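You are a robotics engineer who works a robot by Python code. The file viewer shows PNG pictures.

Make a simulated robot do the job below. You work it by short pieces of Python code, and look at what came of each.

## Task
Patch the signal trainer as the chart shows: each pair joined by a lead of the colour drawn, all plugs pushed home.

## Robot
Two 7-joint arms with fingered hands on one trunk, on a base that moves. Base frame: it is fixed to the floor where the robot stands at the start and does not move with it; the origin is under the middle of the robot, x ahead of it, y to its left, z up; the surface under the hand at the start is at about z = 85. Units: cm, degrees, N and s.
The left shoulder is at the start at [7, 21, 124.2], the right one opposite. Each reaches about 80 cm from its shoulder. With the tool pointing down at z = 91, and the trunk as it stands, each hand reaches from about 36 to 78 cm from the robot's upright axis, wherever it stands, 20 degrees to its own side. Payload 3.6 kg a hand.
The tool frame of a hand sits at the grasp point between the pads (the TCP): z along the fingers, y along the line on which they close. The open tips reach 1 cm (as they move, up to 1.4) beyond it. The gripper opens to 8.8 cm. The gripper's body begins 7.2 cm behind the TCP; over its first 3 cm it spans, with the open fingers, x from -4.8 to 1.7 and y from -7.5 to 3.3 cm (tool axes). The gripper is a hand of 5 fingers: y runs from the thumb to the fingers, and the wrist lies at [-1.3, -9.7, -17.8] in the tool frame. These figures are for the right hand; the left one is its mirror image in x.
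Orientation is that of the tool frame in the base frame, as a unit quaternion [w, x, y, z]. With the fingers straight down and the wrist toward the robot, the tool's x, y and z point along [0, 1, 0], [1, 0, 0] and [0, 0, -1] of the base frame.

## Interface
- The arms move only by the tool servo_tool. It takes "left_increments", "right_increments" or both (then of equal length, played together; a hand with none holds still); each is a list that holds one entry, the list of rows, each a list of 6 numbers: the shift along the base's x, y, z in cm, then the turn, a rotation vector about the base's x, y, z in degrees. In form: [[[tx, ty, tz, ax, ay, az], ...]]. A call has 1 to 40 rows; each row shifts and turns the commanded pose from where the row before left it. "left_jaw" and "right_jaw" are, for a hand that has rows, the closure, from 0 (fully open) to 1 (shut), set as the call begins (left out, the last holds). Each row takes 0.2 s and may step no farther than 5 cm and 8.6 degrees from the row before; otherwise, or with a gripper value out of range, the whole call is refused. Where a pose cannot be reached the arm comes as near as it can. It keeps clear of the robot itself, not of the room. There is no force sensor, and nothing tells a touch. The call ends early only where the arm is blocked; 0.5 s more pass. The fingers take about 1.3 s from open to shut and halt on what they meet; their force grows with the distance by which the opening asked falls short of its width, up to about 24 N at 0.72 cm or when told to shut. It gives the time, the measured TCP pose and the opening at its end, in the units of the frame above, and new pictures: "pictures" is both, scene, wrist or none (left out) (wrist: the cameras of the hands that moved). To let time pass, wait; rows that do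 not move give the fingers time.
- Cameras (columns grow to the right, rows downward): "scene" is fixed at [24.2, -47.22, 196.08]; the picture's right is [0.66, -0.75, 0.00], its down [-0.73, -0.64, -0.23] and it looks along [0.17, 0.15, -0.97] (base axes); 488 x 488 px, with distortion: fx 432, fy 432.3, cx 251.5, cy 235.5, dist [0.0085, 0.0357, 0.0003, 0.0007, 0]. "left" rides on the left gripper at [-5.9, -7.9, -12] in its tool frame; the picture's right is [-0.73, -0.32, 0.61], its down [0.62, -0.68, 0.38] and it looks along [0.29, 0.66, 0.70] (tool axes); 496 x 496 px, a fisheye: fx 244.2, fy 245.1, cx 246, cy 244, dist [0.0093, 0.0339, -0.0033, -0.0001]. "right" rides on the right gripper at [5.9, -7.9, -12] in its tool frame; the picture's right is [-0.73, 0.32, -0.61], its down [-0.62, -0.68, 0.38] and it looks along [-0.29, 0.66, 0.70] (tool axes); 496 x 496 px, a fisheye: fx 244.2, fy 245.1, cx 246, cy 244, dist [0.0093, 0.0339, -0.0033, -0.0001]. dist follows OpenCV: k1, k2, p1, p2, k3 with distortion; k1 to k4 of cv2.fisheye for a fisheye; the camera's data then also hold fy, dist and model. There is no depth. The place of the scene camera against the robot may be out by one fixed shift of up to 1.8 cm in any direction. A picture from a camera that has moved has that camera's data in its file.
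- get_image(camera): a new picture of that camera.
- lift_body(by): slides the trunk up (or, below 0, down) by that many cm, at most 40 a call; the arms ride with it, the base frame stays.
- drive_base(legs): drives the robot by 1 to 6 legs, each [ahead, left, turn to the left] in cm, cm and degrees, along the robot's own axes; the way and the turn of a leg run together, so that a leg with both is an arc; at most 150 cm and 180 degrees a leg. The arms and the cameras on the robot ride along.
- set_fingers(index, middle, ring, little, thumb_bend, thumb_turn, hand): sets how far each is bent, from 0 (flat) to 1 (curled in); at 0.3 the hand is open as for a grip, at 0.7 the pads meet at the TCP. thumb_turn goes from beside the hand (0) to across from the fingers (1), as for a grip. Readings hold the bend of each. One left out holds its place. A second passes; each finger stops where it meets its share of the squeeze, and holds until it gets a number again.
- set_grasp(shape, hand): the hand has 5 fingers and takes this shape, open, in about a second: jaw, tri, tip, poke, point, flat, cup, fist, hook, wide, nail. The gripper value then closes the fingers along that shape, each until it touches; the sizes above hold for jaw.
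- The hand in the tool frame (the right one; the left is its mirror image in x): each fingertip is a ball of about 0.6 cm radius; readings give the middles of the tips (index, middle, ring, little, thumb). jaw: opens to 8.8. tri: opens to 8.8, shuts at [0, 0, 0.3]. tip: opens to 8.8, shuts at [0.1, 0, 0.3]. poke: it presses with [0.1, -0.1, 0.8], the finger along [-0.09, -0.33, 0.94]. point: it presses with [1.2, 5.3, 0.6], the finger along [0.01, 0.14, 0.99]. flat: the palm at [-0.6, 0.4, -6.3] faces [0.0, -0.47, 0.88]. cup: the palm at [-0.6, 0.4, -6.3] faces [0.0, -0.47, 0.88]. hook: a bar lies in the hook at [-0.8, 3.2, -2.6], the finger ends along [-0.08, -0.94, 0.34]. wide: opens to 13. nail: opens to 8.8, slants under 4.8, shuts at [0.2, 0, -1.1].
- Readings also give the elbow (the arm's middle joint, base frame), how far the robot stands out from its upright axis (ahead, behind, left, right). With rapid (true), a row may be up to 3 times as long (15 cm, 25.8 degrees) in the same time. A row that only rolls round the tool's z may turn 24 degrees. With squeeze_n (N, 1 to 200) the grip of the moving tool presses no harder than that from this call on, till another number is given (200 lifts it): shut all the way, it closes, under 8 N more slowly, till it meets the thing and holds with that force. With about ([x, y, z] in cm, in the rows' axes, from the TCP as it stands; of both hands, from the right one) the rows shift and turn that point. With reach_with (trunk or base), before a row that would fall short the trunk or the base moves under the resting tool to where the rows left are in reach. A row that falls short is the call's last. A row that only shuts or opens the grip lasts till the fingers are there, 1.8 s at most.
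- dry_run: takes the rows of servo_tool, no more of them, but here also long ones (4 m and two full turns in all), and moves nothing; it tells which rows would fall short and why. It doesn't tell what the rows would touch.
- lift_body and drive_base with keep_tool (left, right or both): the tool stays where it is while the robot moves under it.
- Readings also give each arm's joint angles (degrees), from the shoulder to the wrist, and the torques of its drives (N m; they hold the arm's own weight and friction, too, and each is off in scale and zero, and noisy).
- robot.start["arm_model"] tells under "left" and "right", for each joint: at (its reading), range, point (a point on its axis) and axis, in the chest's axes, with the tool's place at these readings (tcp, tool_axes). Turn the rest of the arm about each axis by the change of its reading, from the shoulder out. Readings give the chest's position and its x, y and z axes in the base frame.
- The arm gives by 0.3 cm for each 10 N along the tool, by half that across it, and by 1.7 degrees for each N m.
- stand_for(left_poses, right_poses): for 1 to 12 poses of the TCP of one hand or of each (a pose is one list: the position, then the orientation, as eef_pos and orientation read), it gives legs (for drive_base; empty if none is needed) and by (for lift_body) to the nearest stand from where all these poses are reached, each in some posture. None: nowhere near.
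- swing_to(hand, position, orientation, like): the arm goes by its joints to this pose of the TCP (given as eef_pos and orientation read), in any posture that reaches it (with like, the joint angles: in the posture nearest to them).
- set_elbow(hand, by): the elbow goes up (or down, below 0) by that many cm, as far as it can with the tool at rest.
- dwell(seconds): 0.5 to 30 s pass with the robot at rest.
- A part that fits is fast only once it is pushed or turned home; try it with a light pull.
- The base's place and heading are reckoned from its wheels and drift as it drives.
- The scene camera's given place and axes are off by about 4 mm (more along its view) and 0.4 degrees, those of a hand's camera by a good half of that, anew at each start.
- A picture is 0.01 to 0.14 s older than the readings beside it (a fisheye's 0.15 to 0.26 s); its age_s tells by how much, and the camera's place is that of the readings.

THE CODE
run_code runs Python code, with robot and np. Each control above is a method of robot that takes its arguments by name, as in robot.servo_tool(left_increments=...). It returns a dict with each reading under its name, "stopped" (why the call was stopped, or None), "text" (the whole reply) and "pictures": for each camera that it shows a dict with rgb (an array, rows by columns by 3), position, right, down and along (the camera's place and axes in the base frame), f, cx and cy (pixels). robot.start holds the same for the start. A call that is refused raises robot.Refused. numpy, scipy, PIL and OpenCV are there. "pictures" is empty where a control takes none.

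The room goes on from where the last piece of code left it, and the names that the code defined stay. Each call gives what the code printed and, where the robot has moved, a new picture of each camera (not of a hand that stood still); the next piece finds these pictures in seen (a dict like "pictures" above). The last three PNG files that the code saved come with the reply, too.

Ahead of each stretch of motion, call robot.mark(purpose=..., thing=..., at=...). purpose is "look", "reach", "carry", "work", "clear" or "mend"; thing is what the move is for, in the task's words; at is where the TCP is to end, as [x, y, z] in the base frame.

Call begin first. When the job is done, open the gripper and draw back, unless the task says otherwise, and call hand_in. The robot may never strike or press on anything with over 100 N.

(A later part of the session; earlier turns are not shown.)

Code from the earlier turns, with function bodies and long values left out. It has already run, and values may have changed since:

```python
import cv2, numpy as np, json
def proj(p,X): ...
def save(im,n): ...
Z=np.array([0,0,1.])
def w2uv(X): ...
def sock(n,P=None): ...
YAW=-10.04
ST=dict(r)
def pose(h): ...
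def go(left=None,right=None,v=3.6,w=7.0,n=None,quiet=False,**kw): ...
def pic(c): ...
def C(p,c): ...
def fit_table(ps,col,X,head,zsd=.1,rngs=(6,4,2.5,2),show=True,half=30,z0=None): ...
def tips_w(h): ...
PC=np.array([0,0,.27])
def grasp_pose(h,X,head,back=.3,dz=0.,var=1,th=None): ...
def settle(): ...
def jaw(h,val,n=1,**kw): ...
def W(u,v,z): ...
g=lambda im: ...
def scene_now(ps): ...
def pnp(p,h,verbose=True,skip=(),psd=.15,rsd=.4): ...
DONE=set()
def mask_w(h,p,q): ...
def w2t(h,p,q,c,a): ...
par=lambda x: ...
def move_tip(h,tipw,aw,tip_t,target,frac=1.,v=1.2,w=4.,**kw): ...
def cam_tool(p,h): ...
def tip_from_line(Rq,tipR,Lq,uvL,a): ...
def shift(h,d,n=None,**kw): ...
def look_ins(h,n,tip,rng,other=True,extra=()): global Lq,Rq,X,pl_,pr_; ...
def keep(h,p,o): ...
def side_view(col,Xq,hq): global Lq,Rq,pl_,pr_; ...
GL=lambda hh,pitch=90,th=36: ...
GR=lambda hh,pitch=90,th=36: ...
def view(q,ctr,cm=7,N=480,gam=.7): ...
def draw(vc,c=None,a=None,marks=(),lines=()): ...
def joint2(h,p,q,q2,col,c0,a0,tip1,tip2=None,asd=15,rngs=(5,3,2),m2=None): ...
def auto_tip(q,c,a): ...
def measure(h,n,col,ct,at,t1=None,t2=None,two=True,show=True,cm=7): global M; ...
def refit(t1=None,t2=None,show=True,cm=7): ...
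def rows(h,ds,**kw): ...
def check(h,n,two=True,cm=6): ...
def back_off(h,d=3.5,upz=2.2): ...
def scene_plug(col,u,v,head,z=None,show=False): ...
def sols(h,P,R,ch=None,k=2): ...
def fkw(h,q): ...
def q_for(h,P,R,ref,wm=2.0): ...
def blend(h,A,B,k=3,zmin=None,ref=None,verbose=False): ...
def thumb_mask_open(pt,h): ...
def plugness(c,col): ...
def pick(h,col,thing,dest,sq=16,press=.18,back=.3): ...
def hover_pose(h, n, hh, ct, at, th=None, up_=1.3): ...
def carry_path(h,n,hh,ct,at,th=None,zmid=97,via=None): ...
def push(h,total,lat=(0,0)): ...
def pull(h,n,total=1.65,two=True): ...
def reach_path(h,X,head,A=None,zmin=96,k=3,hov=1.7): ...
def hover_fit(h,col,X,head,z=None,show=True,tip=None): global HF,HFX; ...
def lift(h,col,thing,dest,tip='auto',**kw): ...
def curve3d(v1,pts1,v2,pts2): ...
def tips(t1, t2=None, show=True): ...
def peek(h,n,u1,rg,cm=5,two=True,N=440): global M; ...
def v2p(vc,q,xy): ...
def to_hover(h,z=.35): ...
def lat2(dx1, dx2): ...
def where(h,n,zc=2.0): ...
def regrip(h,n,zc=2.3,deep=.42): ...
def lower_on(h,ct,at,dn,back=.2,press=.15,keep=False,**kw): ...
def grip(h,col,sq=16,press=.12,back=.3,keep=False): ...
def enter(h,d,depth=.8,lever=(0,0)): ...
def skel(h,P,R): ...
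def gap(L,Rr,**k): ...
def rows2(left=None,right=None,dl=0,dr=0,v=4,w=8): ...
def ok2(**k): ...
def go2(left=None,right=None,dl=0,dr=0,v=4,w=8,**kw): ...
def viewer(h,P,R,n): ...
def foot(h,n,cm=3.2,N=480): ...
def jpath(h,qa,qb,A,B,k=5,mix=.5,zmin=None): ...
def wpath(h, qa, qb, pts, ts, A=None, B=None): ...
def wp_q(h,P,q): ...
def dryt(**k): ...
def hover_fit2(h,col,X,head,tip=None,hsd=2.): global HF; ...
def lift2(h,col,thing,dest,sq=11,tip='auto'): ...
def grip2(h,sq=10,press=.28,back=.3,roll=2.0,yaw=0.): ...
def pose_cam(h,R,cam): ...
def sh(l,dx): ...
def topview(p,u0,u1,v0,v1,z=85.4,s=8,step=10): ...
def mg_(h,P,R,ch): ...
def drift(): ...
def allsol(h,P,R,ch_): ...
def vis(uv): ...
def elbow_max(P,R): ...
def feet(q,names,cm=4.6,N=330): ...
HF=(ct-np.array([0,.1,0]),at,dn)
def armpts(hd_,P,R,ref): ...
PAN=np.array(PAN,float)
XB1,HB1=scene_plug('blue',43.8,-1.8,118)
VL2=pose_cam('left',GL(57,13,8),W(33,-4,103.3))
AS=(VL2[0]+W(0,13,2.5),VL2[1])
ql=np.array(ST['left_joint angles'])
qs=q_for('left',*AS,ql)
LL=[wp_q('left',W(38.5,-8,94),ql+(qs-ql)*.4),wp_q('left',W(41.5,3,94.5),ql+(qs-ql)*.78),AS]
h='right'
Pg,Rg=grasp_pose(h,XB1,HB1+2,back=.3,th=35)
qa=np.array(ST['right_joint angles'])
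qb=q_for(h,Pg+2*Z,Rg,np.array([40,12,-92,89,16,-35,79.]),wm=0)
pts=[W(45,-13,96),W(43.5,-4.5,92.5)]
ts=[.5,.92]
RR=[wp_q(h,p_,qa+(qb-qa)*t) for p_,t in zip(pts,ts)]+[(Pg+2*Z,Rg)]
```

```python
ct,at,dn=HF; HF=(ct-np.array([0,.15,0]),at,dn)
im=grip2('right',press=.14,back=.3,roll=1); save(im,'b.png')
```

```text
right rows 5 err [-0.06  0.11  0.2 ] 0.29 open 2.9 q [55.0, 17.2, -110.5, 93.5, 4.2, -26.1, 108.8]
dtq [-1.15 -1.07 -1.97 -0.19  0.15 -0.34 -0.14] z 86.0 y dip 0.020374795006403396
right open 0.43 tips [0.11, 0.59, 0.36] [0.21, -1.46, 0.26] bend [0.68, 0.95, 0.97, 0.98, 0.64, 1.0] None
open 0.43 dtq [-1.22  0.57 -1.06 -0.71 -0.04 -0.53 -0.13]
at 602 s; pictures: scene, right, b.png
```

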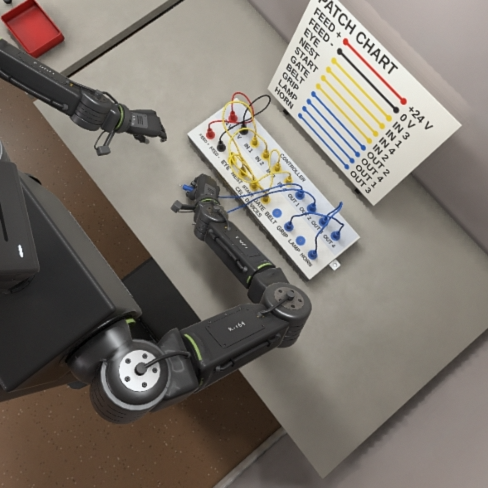

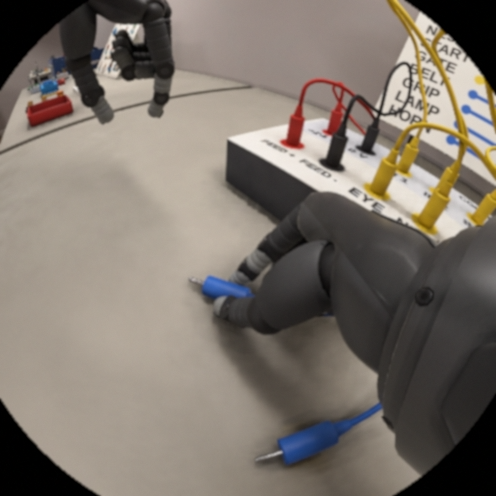

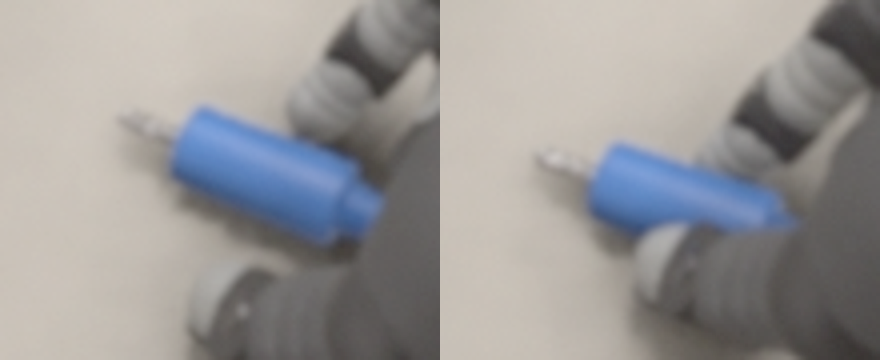

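```python
h='right'; n='LAMP'
TH=35; ct,at=lift2(h,'blue','blue lead plug for LAMP',n,sq=12); TH=38
P,R=pose(h); qL=C(pic('left'),'left'); save(draw(view(qL,P,8,480),P+R@ct,R@at),'b.png')
ct=np.array([.3,-.5,.45]); at=np.array([.82,.03,.57]); at/=np.linalg.norm(at)
hh=5; B=hover_pose(h,n,hh,ct,at,37,1.4); qa=np.array(ST['right_joint angles']); print(qa,sols(h,*B))
qb=q_for(h,*B,np.array([60,55,-110,112,-30,-22,30.])); print(qb)
pts=[W(43.8,-3.5,92.5),W(45,-11.5,98.5),W(48.5,-21.5,100),W(51.5,-29.5,98.3),W(54.8,-31.6,96.2)]; ts=[.05,.35,.7,.93,1]
RR=[wp_q(h,p_,qa+(qb-qa)*t) for p_,t in zip(pts,ts)]+[B]
for p_,R_ in RR:
    a=w2uv(R_@at); s=skel(h,p_,R_); print(w2uv(p_),'pin head %.0f dip %.0f'%(np.degrees(np.arctan2(a[1],a[0])),np.degrees(np.arcsin(-a[2]))),'wrist',w2uv(s[4]),'cam',w2uv(s[5]))
ok2(right=RR,left=[VL2],dl=10,v=3.6,w=7.5)
```

```text
open 0.42 [0.14, 0.74, 0.36] [-0.01, -1.42, 0.31]
in hand c [-0.09 -0.11  1.16] a [ 0.76 -0.13  0.64] dang [ 4.82 -7.4 ] n 23 rms 0.26 | ahead 0.51, outward 0.74, y -0.05 sd [0.04 0.07 0.13 1.   0.73] tip [188.11 283.09]
[  56.9   18.3 -110.4   97.3    6.   -28.4  108.2] [[52, 63, -94, 111, -19, -7, 16, 33], [20, 59, -54, 111, -120, 15, 104, 33]]
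[  61.1    62.58 -104.49  110.52  -42.49   -9.11   41.66]
[43.8 -3.5 92.5] pin head 124 dip 1 wrist [ 40.66 -19.02 105.22] cam [ 36.88 -10.42 104.56]
[ 45.  -11.5  98.5] pin head 134 dip 20 wrist [ 39.94 -27.71 109.65] cam [ 35.05 -20.25 106.6 ]
[ 48.5 -21.5 100. ] pin head 132 dip 52 wrist [ 39.57 -36.25 110.74] cam [ 36.53 -30.63 103.82]
[ 51.5 -29.5  98.3] pin head 129 dip 77 wrist [ 40.01 -41.94 109.52] cam [ 39.24 -38.72 100.71]
[ 54.8 -31.6  96.2] pin head 131 dip 86 wrist [ 42.48 -42.92 107.72] cam [ 42.56 -40.88  98.52]
[ 56.29 -32.    94.79] pin head 147 dip 87 wrist [ 43.75 -42.84 106.54] cam [ 43.89 -41.02  97.3 ]
rows 18 gap [15, 14, 14, 15, 17, 19, 21, 23, 25, 27, 29, 30, 30, 29, 29, 28, 28, 29, 29]
every row is in reach
at 603 s; pictures: scene, right, a.png, b.png
```

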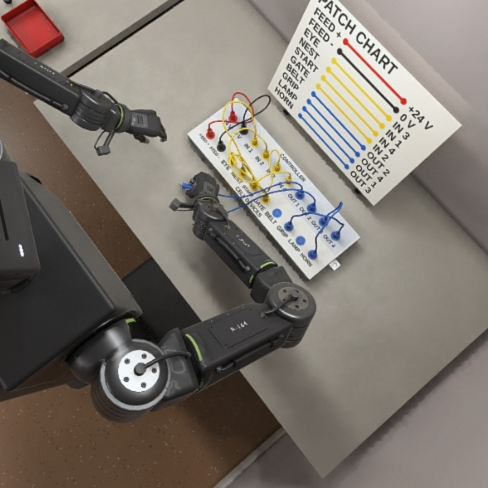

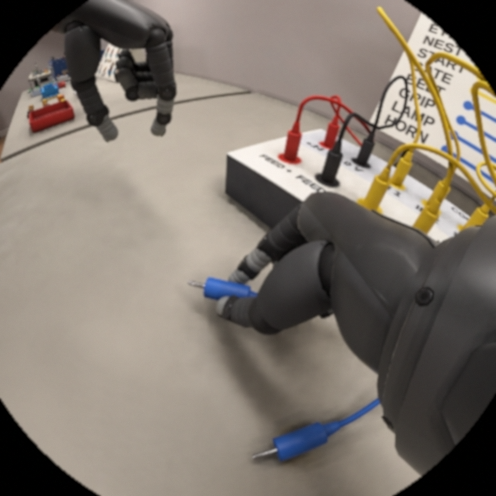

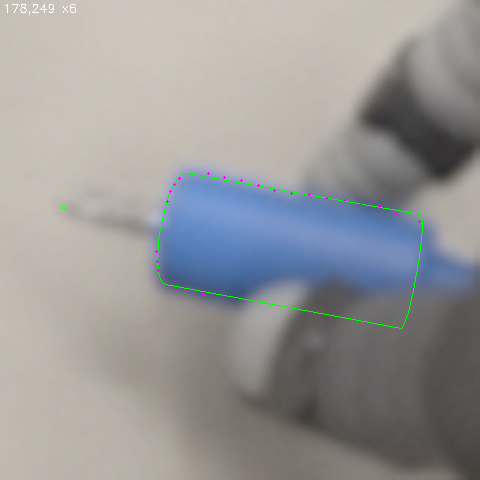

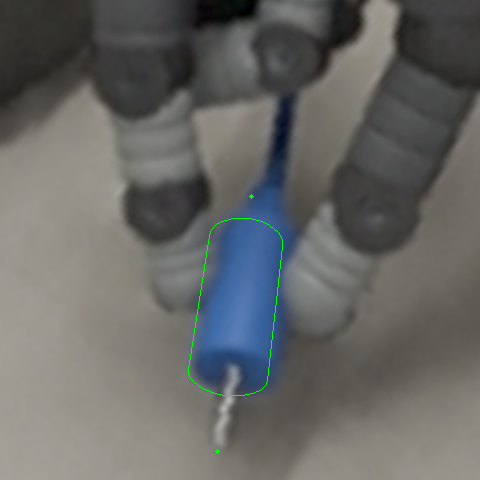

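```python
robot.mark(purpose='carry',thing='blue lead plug for LAMP',at=[float(x) for x in B[0]])
go2(right=RR,left=[VL2],dl=10,v=3.6,w=7.5); print(ST['stands out'])
ct,at=measure(h,n,'blue',ct,at)
save(topview(scene_now(pic('scene')),33,75,-50,0,s=15,step=10),'b.png')
```

```text
left rows 18 err [-0.05 -0.03 -0.14] 0.28 open 2.35 q [64.4, 55.1, -114.4, 131.3, 6.4, -56.0, 72.6]
right rows 18 err [ 0.05 -0.22 -0.13] 0.34 open 0.0 q [73.3, 60.1, -119.9, 111.3, -55.5, -14.6, 59.1]
[50.2, 26.7, 51.7, 53.8]
LAMP tip-socket [ 0.65 -0.88  1.53] axis [ 0.04 -0.18 -0.98] tilt 10 | tool [-0.1  -0.75  0.43] [ 0.77 -0.18  0.61] n 39 rms 0.53 socks 2 2 open 0.0 tq [9.86, 1.36, 4.87, 1.39, -0.08, -0.35, 0.02] t 608.2
at 608 s; pictures: scene, right, left, a.png, b.png
```

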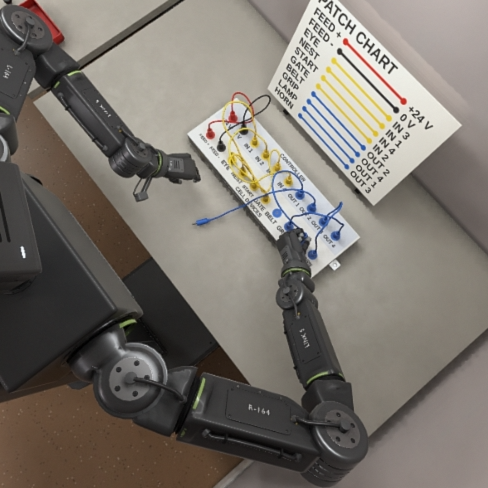

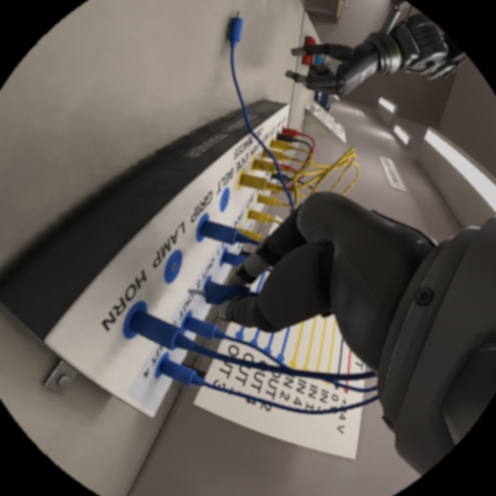

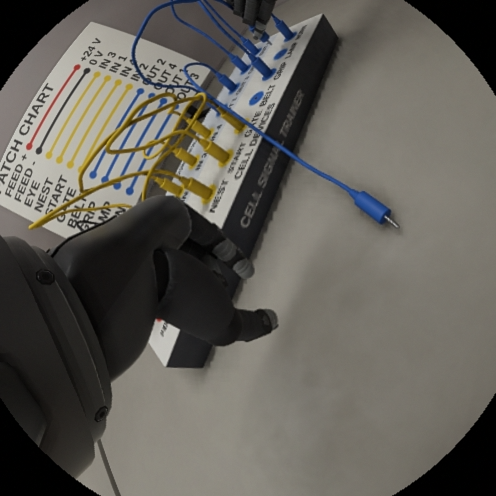

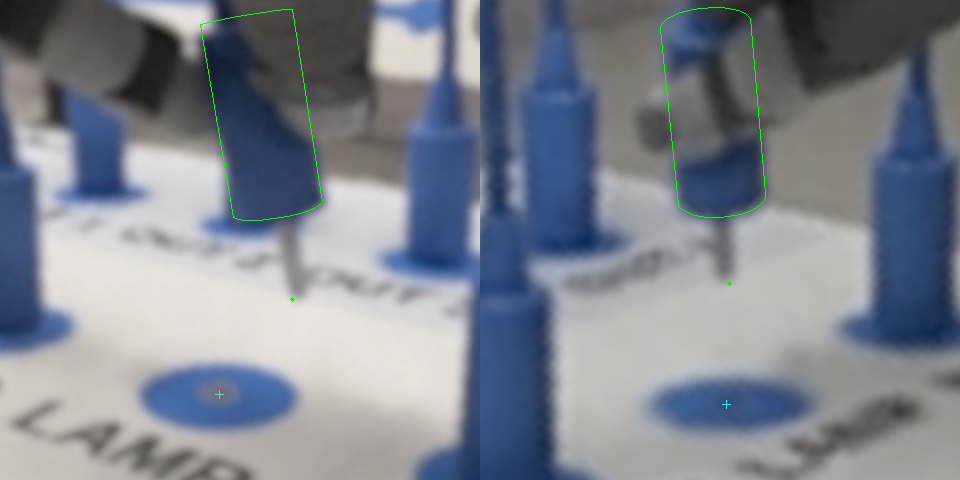

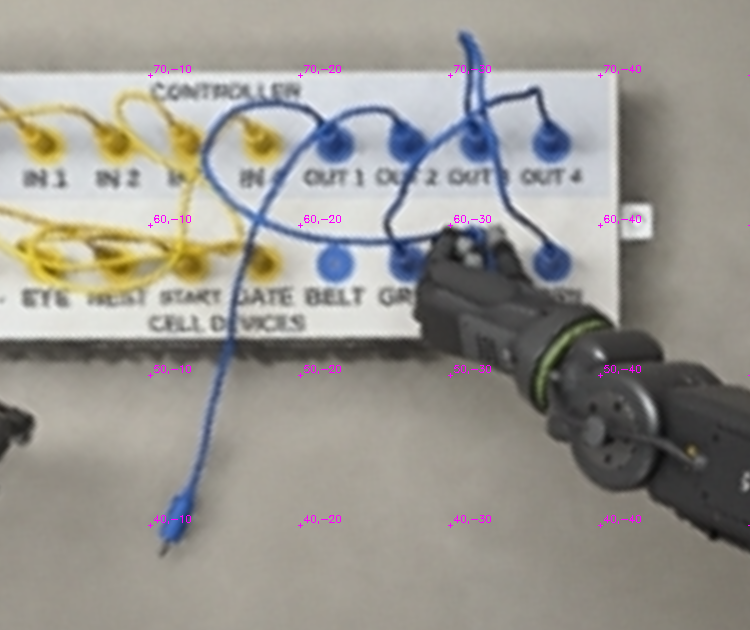

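```python
print(ST['right_fingertips'][0],ST['right_fingertips'][4],ST['right_bend'])
X=tips((299,297),(723,282))
aw=W(.06,-.2,-1); aw/=np.linalg.norm(aw)
tip_t=w2t(h,M['p'],M['q'],X,aw)[0]
move_tip(h,X,aw,tip_t,M['S']+.45*Z,frac=.85,v=.6,w=3)
peek(h,n,M['t1'],M['rg'])
```

```text
[0.1, 0.59, 0.43] [-0.3, -1.44, 0.34] [0.65, 1.0, 1.0, 1.0, 0.69, 1.0]
tip-socket [ 0.8  -0.9   1.53] range 16.47 [187.76 290.48]
right rows 5 err [-0.    0.24  0.06] 0.28 open 0.0 q [56.7, 62.1, -102.8, 106.7, -103.3, -11.2, 107.1]
LAMP tip-socket [0.15 0.13 0.55] socks 2 2 open 0.0 tq [9.27, 3.49, 4.65, 1.69, -0.04, -0.74, 0.03] t 609.6
at 610 s; pictures: scene, right, a.png
```

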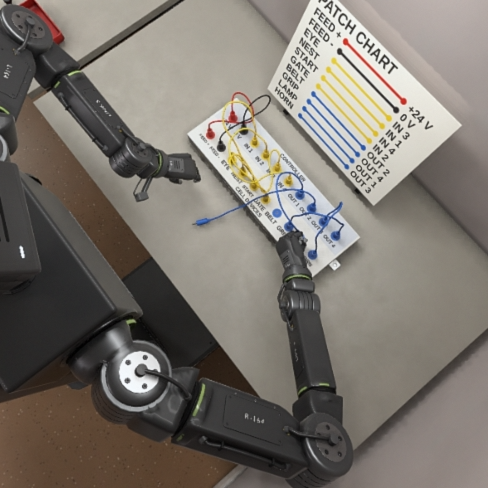

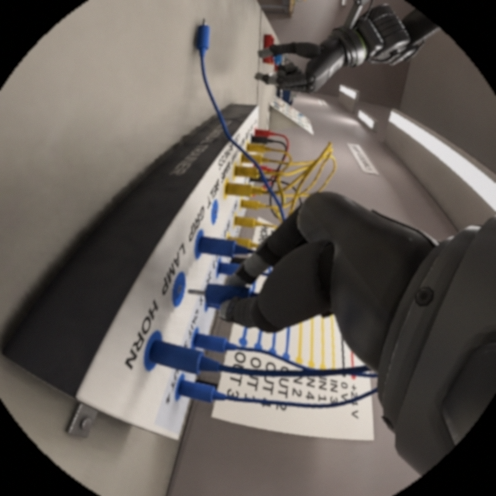

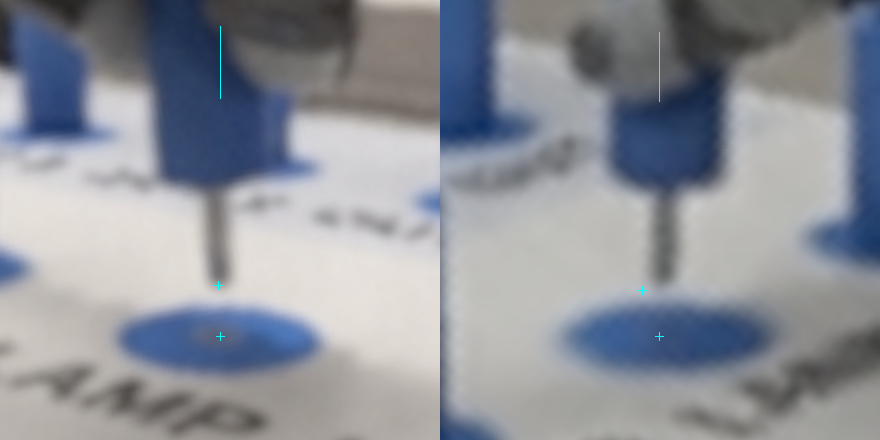

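```python
robot.mark(purpose='work',thing='blue plug into LAMP',at=[float(x) for x in sock(n)+[0,0,1.9]])
enter(h,np.r_[lat2(-1,-1),-.58],depth=.8,lever=(.07,-.1)); save(check(h,n),'a.png'); print(ST['right_fingertips'][0],ST['right_fingertips'][4])
```

```text
corr uv [-0.   -0.02]
LAMP open 0.0 tq [7.69, 3.38, 3.65, 0.74, 0.11, -0.17, 0.04] z 92.58 t 611.2
[0.17, 0.41, 0.47] [-0.34, -1.47, 0.32]
at 611 s; pictures: scene, right, a.png
```

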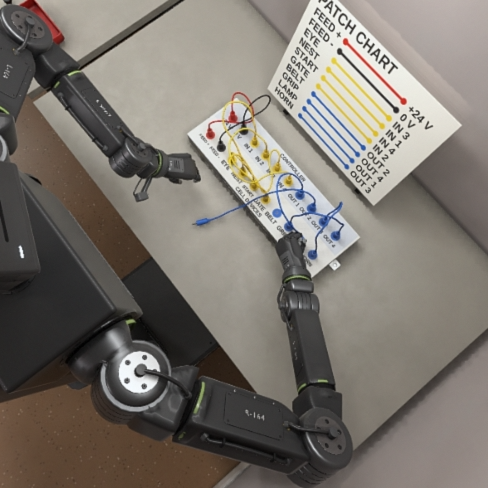

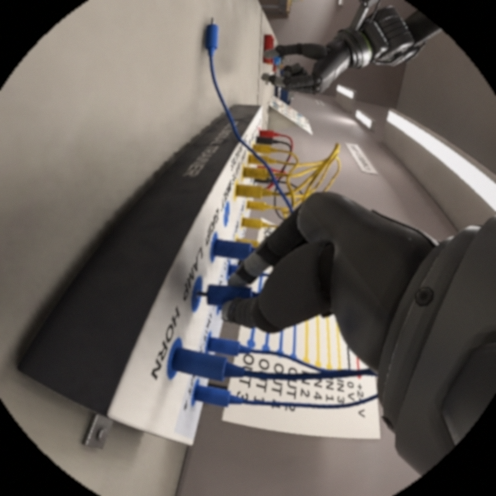

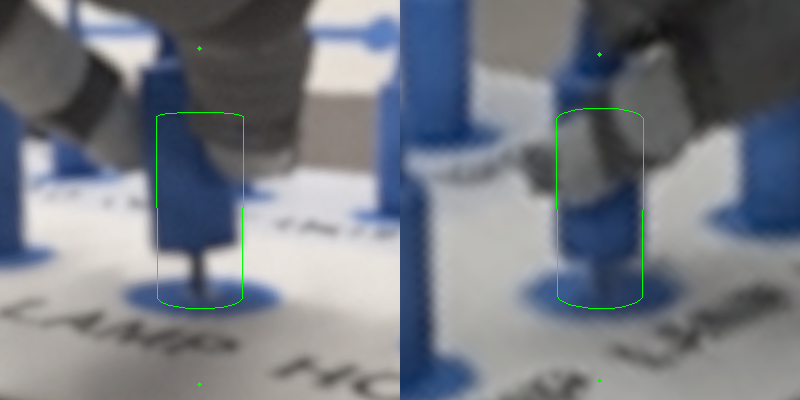

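```python
push(h,2.1,(.08,-.14)); save(check(h,n),'a.png'); save(foot(h,n,N=400),'b.png'); print(ST['right_fingertips'][0],ST['right_fingertips'][4])
```

```text
no sockets
LAMP open 0.0 tq [0.76, 2.56, -2.66, -3.02, 0.44, 3.18, 0.14] z 91.23 t 612.8
no sockets
[0.14, 0.49, 0.32] [-1.66, -0.8, 0.01]
at 613 s; pictures: scene, right, a.png, b.png
```

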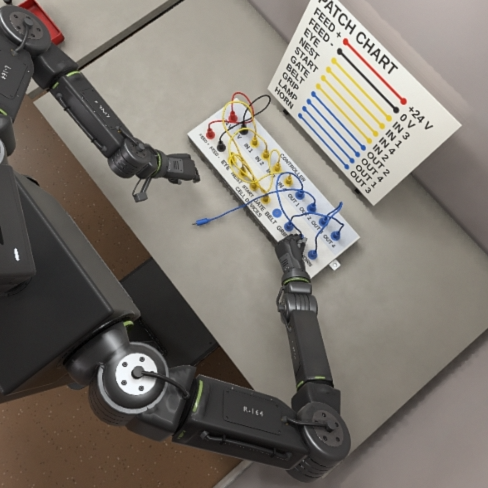

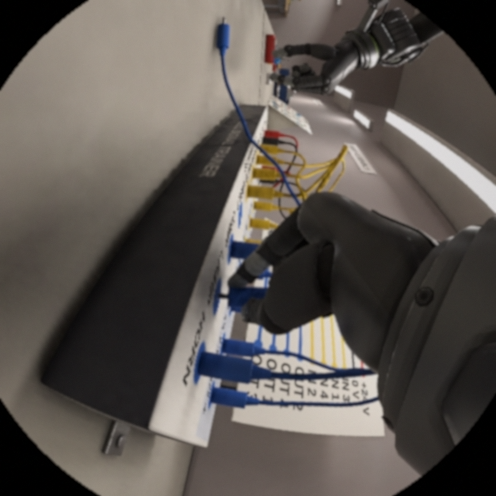

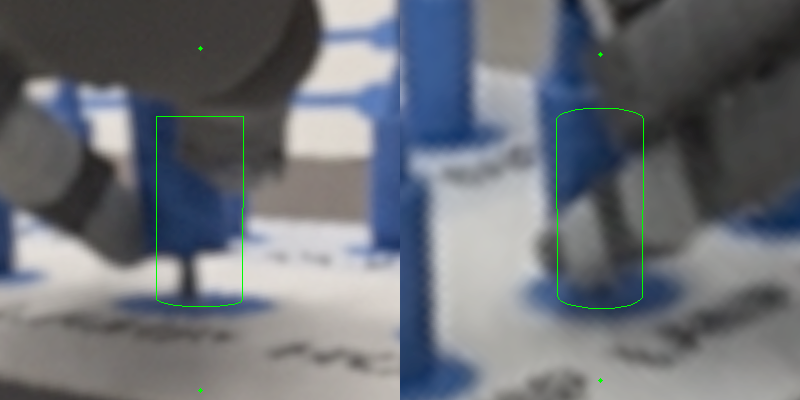

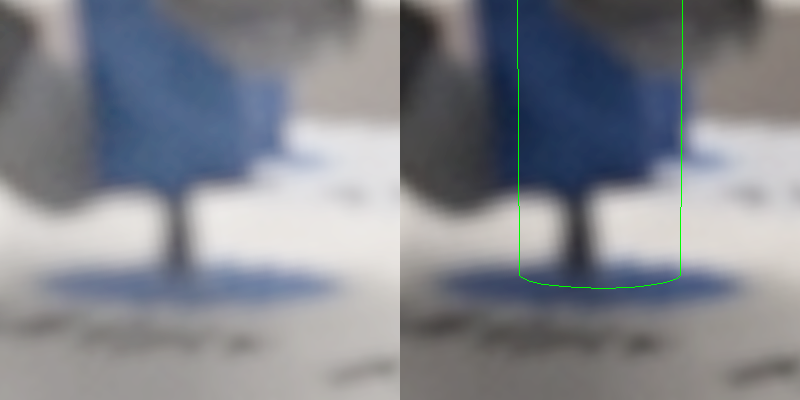

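```python
robot.mark(purpose='mend',thing='blue plug in LAMP',at=[float(x) for x in sock(n)+[0,0,2.6]])
rows(h,[W(0,0,.45),W(0,0,.45)],squeeze_n=5)
jaw(h,.74); settle()
save(check(h,n),'a.png'); print(ST['right_fingertips'][0],ST['right_fingertips'][4]); where(h,n,2.5);
```

```text
right open 2.35 tips [0.04, 1.89, 0.37] [-0.14, -1.8, 0.17] bend [0.58, 0.93, 0.95, 0.96, 0.59, 1.0] None
no sockets
LAMP open 2.35 tq [8.84, 3.45, 4.59, 1.66, 0.03, -0.67, 0.0] z 91.37 t 615.6
[0.04, 1.89, 0.37] [-0.14, -1.8, 0.17]
pinch-socket [-0.47  0.56  1.03] socket axis in tool [-1.47 -0.34 -0.38] [ 0.76 -0.17  0.62] 1
at 616 s; pictures: scene, right, a.png
```

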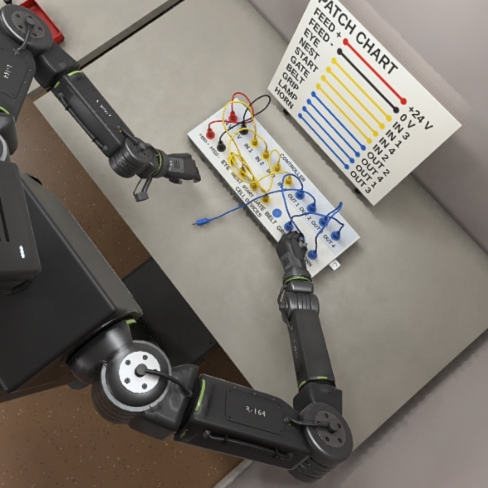

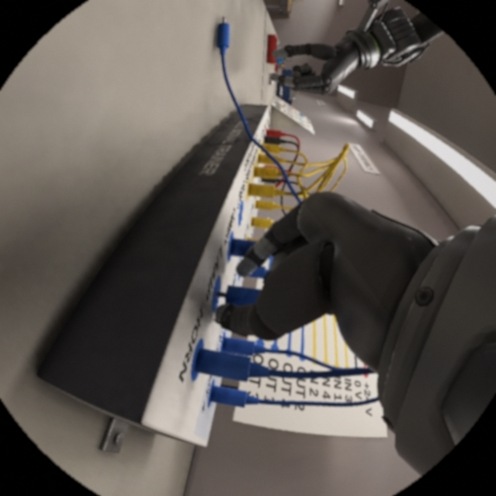

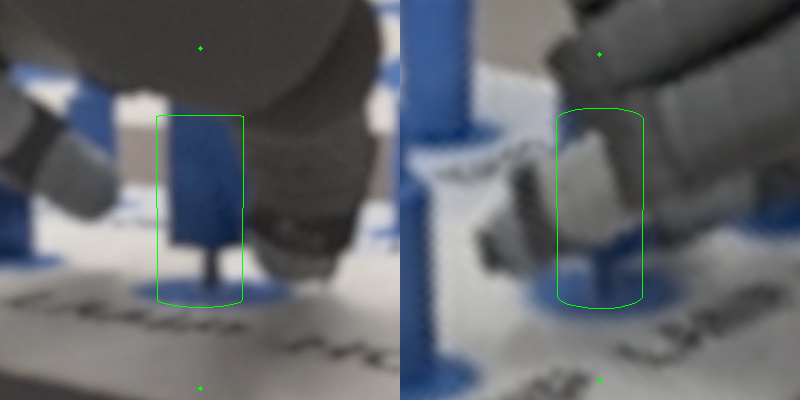

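```python
P,R=pose(h); S=sock(n); off=M['q']['position']-C(M['p'],h)['position']
print('nominal pinch',w2uv(P+R@PC-S),'pnp offset at hover',w2uv(off), 'y',w2uv(R[:,1]),'z',w2uv(R[:,2]))
qL,ob=pnp(pic('left'),'left',psd=.4,verbose=True,skip=(n,)); v=view(qL,S+1.5*Z,7,560); im=v['rgb'].copy()
pR=pic('right'); qR=C(pR,'right'); qR=dict(qR,position=qR['position']+off); v1=view(qR,S+1.5*Z,7,560); im1=draw(v1,S+Z*(.72+1.375),-Z)
for k in (0,4):
    X=tips_w(h)[k]+off
    for vv,ii in ((v,im),(v1,im1)):
        c=proj(vv,X[None])[0]; cv2.circle(ii,(int(c[0]),int(c[1])),int(.6*vv['f']/np.linalg.norm(X-vv['position'])),(0,255,0) if k==0 else (255,0,0),1)
save(np.hstack([im1,im]),'a.png')
```

```text
nominal pinch [-0.36  0.61  1.09] pnp offset at hover [ 0.24 -0.02 -0.01] y [-0.09  0.98  0.17] z [ 0.76  0.17 -0.62]
left pnp [-0.   -0.12 -0.08  0.08  0.   -0.  ] {'BELT': 0.0}
at 616 s; pictures: a.png
```

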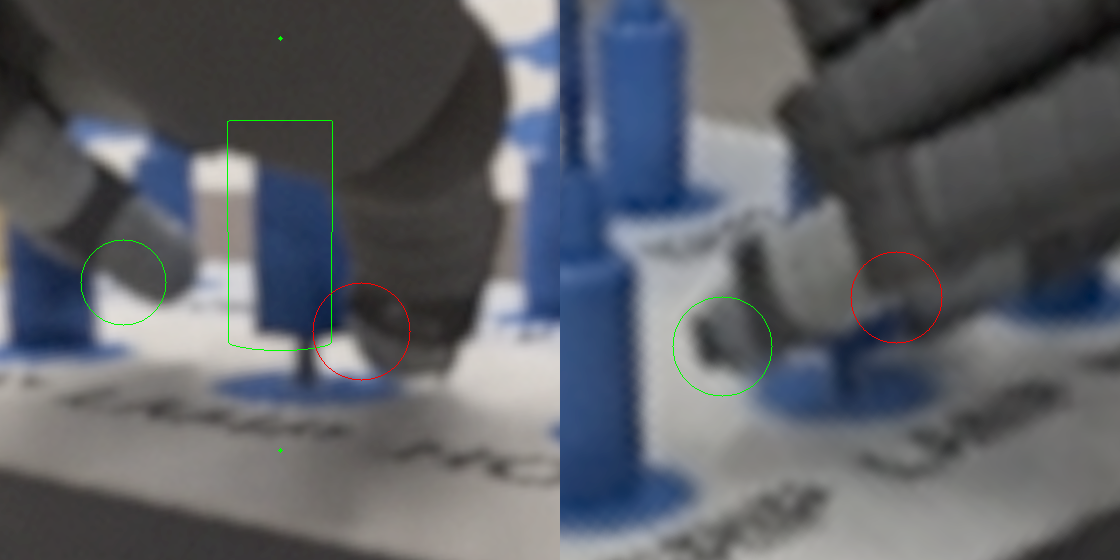

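```python
R2=GR(5,90,38); P2=S+W(.14,.18,2.6)-R2@PC
go(right=[(P2,R2)],v=.7,w=4); settle()
save(check(h,n),'a.png'); where(h,n,2.6); print(w2uv(pose(h)[0]+pose(h)[1]@PC-S))
```

```text
right rows 5 err [ 0.06  0.03 -0.24] 0.32 open 2.35 q [63.7, 59.8, -110.8, 107.7, -57.6, -11.6, 58.1]
LAMP open 2.35 tq [9.76, 3.18, 4.61, 1.7, 0.0, -0.44, -0.03] z 92.63 t 617.2
pinch-socket [0.34 0.4  2.22] socket axis in tool [-0.07 -0.37 -0.26] [ 0.79 -0.    0.61] 2
[0.2  0.22 2.36]
at 617 s; pictures: scene, right, a.png
```

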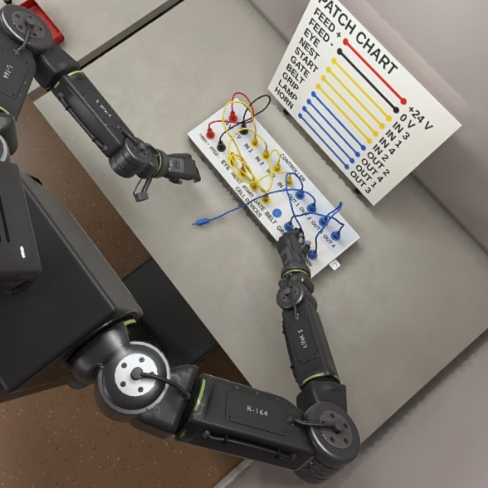

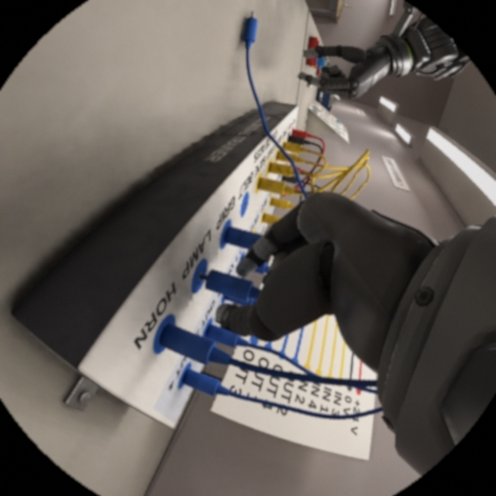

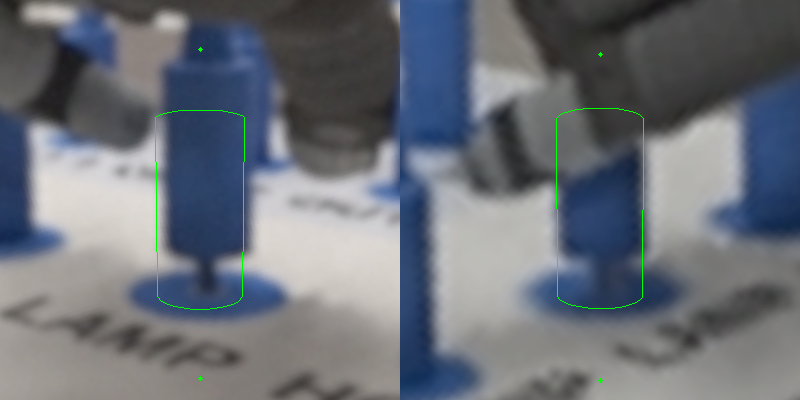

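```python
jaw(h,1.0,n=3,squeeze_n=20); settle(); save(check(h,n),'a.png')
```

```text
right open 0.29 tips [0.06, 0.6, 0.43] [0.02, -1.09, 0.17] bend [0.68, 1.0, 1.0, 1.0, 0.65, 1.0] None
LAMP open 0.29 tq [8.15, 3.29, 3.63, 0.73, 0.09, -0.14, 0.04] z 92.72 t 619.1
at 620 s; pictures: scene, right, a.png
```

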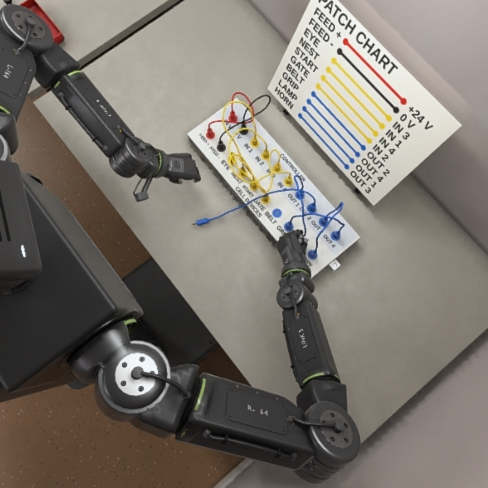

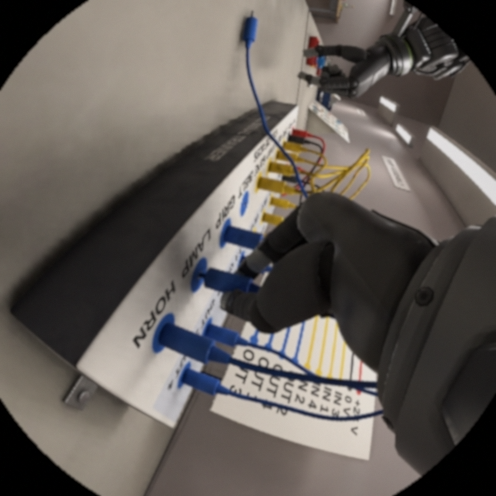

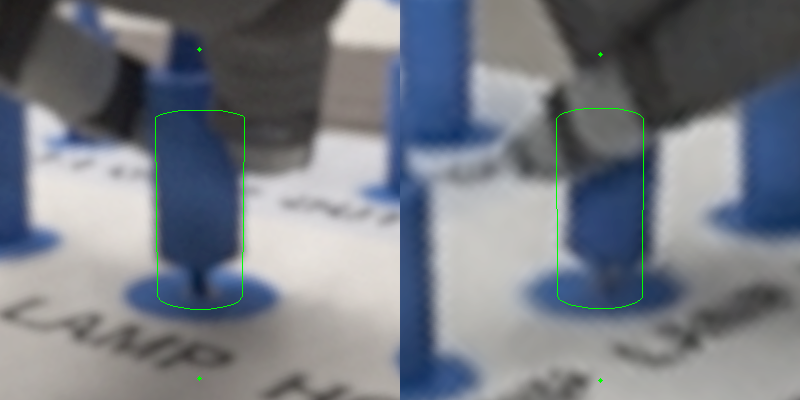

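```python
robot.mark(purpose='work',thing='blue plug into LAMP',at=[float(x) for x in sock(n)+[0,0,1.6]])
rows(h,[W(.18,-.02,-.1),W(.03,0,-.45),W(0,0,-.45),W(0,0,-.4)],squeeze_n=24); save(check(h,n),'a.png'); save(foot(h,n,N=400),'b.png'); print(ST['right_fingertips'][0],ST['right_fingertips'][4])
```

```text
LAMP open 0.26 tq [3.05, 4.38, -0.6, -0.15, 0.46, 1.06, 0.22] z 91.76 t 620.9
[0.06, 0.6, 0.43] [-0.16, -0.84, 0.1]
at 621 s; pictures: scene, right, a.png, b.png
```

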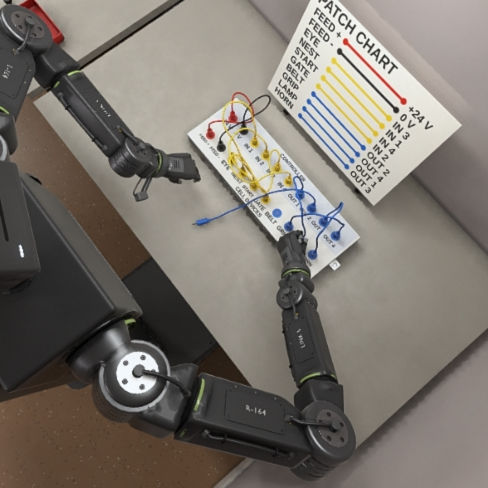

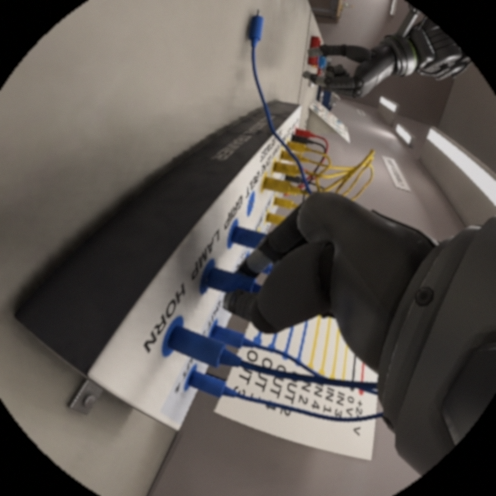

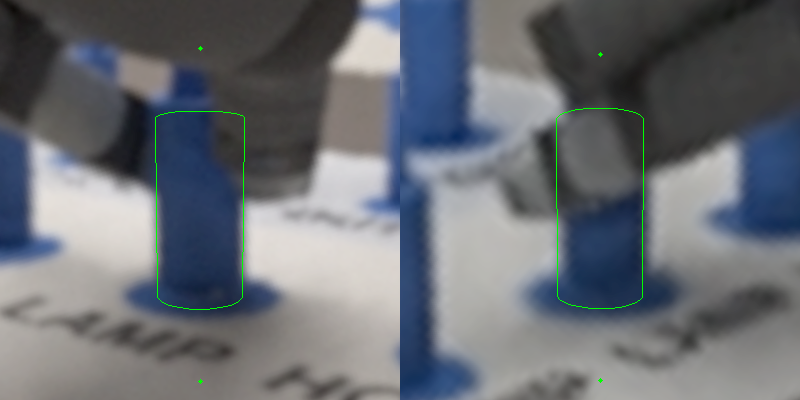

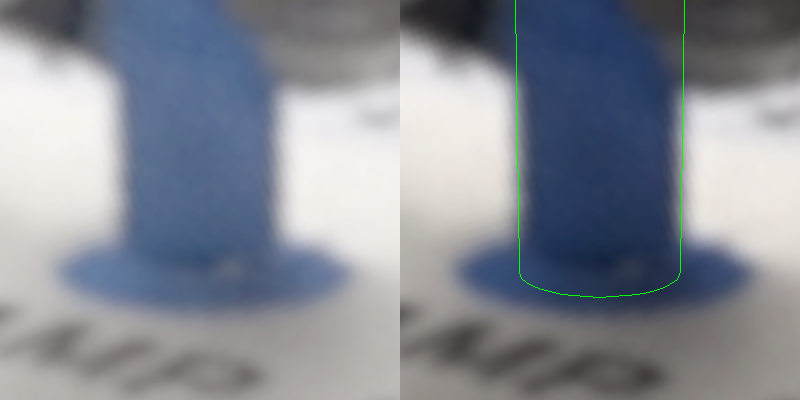

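```python
rows(h,[W(.04,-.03,-.4),W(0,0,-.35)],squeeze_n=24); save(check(h,n),'a.png'); save(foot(h,n,N=400),'b.png'); print(ST['right_fingertips'][0],ST['right_fingertips'][4])
```

```text
LAMP open 0.26 tq [-1.3, 6.37, -4.58, -1.22, 0.73, 2.32, 0.36] z 91.2 t 621.8
[0.06, 0.6, 0.43] [-0.37, -0.63, -0.04]
at 622 s; pictures: scene, right, a.png, b.png
```

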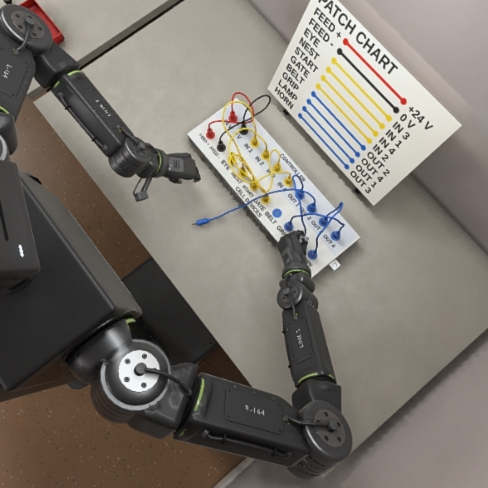

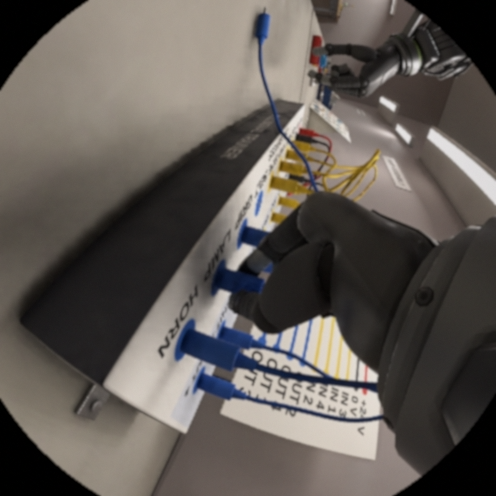

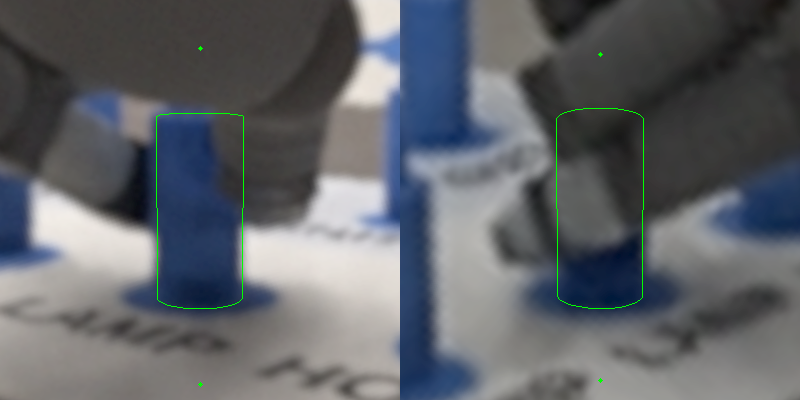

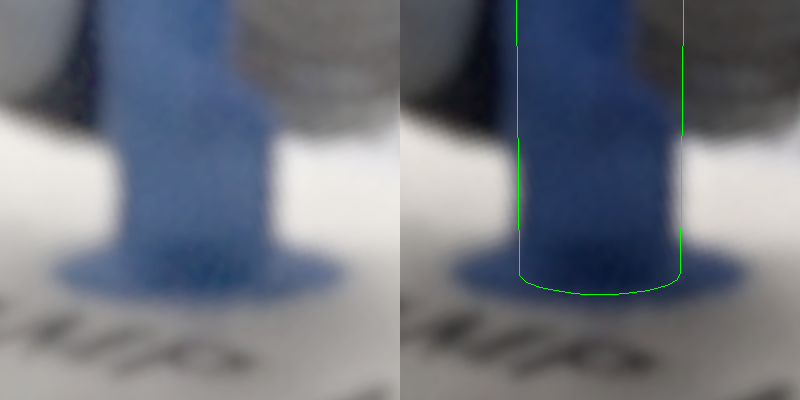

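```python
save(pull(h,n,1.65),'a.png'); save(foot(h,n,N=400),'b.png')
save(topview(scene_now(pic('scene')),33,75,-50,0,s=15,step=10),'c.png')
```

```text
LAMP open 0.01 tq [11.9, 5.14, 6.18, 2.4, -0.14, -0.95, -0.11] z 92.06 t 623.0
at 623 s; pictures: scene, right, a.png, b.png, c.png
```

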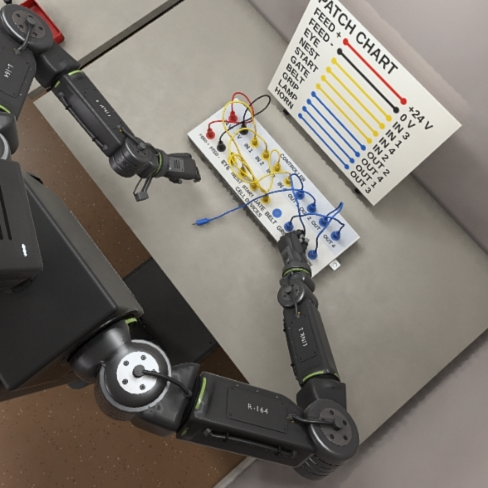

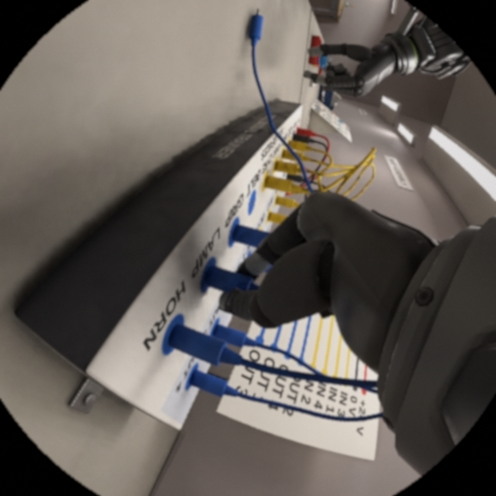

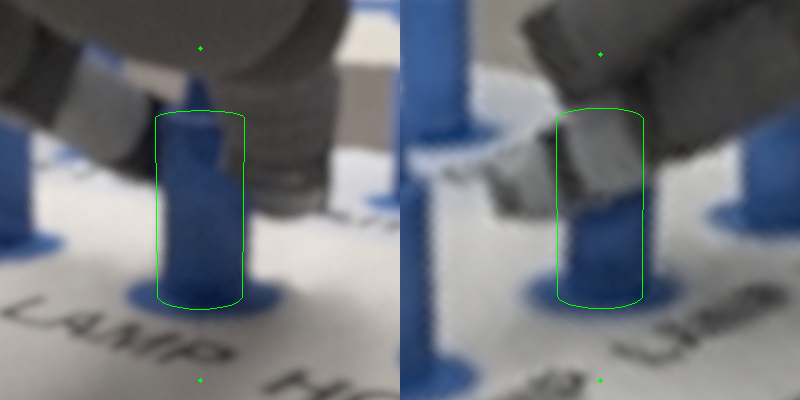

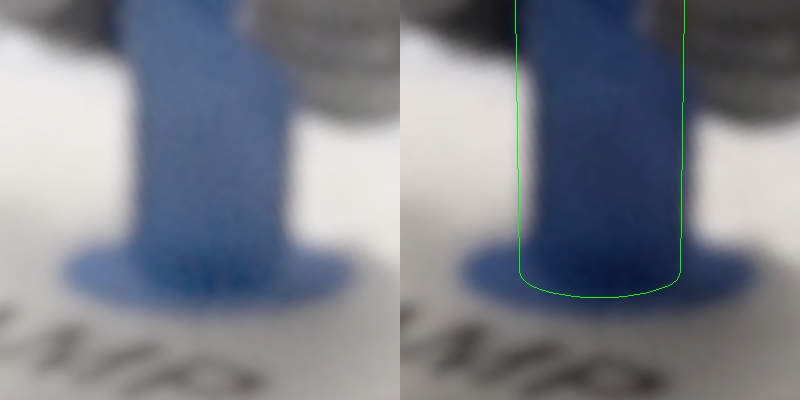

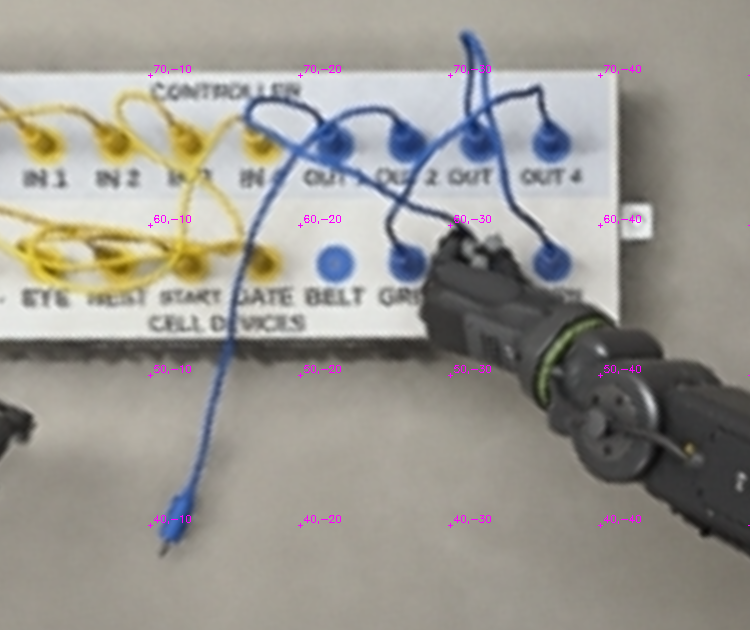

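```python
DONE.add('LAMP')
h='right'; XB2,HB2=scene_plug('blue',40.4,-11.8,157)
Pg,Rg=grasp_pose(h,XB2,HB2-1,back=.3,th=34)
A=back_off(h,3.8,2.5); qa=np.array(ST['right_joint angles']); print(sols(h,Pg+2*Z,Rg))
sel=None
for ref_ in ([55,28,-105,95,45,-25,45.],[48,28,-95,95,80,-32,3.]):
    qb=q_for(h,Pg+2*Z,Rg,np.array(ref_),wm=0)
    pts=[W(46.5,-24.5,96.5),W(41.8,-15.5,93.5)]; ts=[.4,.88]
    RR=[A]+[wp_q(h,p_,qa+(qb-qa)*t) for p_,t in zip(pts,ts)]+[(Pg+2*Z,Rg)]
    r=dryt(right=RR+[(Pg-.4*Z,Rg)],v=4,w=8); print(np.round(qb),r,rows2(right=RR)[2])
    if r.startswith('OK') and sel is None: sel=RR
for p_,R_ in sel:
    s=skel(h,p_,R_); print(w2uv(p_),'wrist',w2uv(s[4]),'cam',w2uv(s[5]))
assert min(rows2(right=sel)[2])>=9
robot.mark(purpose='clear',thing='blue plug in LAMP',at=[float(x) for x in A[0]])
jaw(h,.71)
robot.mark(purpose='reach',thing='blue lead plug for BELT',at=[float(x) for x in Pg])
go2(right=sel,v=4,w=8)
hover_fit(h,'blue',XB2,HB2)
qL,ob=pnp(pic('left'),'left',psd=.4,verbose=True); save(feet(qL,['LAMP','GRIP','HORN','GATE']),'b.png')
```

```text
plug uvz [ 40.41 -11.82  85.76] head(table) 157.1 n 34 rms 0.1 sd [0.03 0.03 0.02 1.76]
[[50, 32, -93, 94, 96, -35, -13, 46], [73, 24, -125, 94, -41, 15, 143, 22]]
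[ 50.  32. -93.  94.  96. -35. -13.] OK 16 [29, 29, 29, 28, 26, 25, 24, 22, 20, 18, 17, 15, 13, 12, 10, 10]
[ 50.  32. -93.  94.  96. -35. -13.] OK 16 [29, 29, 29, 28, 26, 25, 24, 22, 20, 18, 17, 15, 13, 12, 10, 10]
[ 52.97 -32.55  94.56] wrist [ 40.68 -43.31 106.64] cam [ 40.63 -41.54  97.38]
[ 46.5 -24.5  96.5] wrist [ 38.25 -36.99 110.23] cam [ 34.68 -32.29 102.89]
[ 41.8 -15.5  93.5] wrist [ 44.65 -28.47 108.87] cam [ 37.11 -23.7  105.83]
[ 40.82 -12.    87.98] wrist [ 46.97 -25.34 102.01] cam [ 39.28 -19.96 101.23]
right open 2.74 tips [-0.04, 1.83, 0.24] [-0.05, -2.07, 0.21] bend [0.57, 0.93, 0.96, 0.96, 0.58, 1.0] None
right rows 15 err [-0.08  0.18  0.07] 0.36 open 2.74 q [82.8, 15.7, -140.8, 95.7, 29.9, 11.4, 82.6]
plug [ 40.48 -12.2   85.78] head 163.1 tool [-1.31 -0.25  1.88] n 12 rms 0.55 tip [195.8  294.87]
no sockets
at 629 s; pictures: scene, right, a.png, b.png
```

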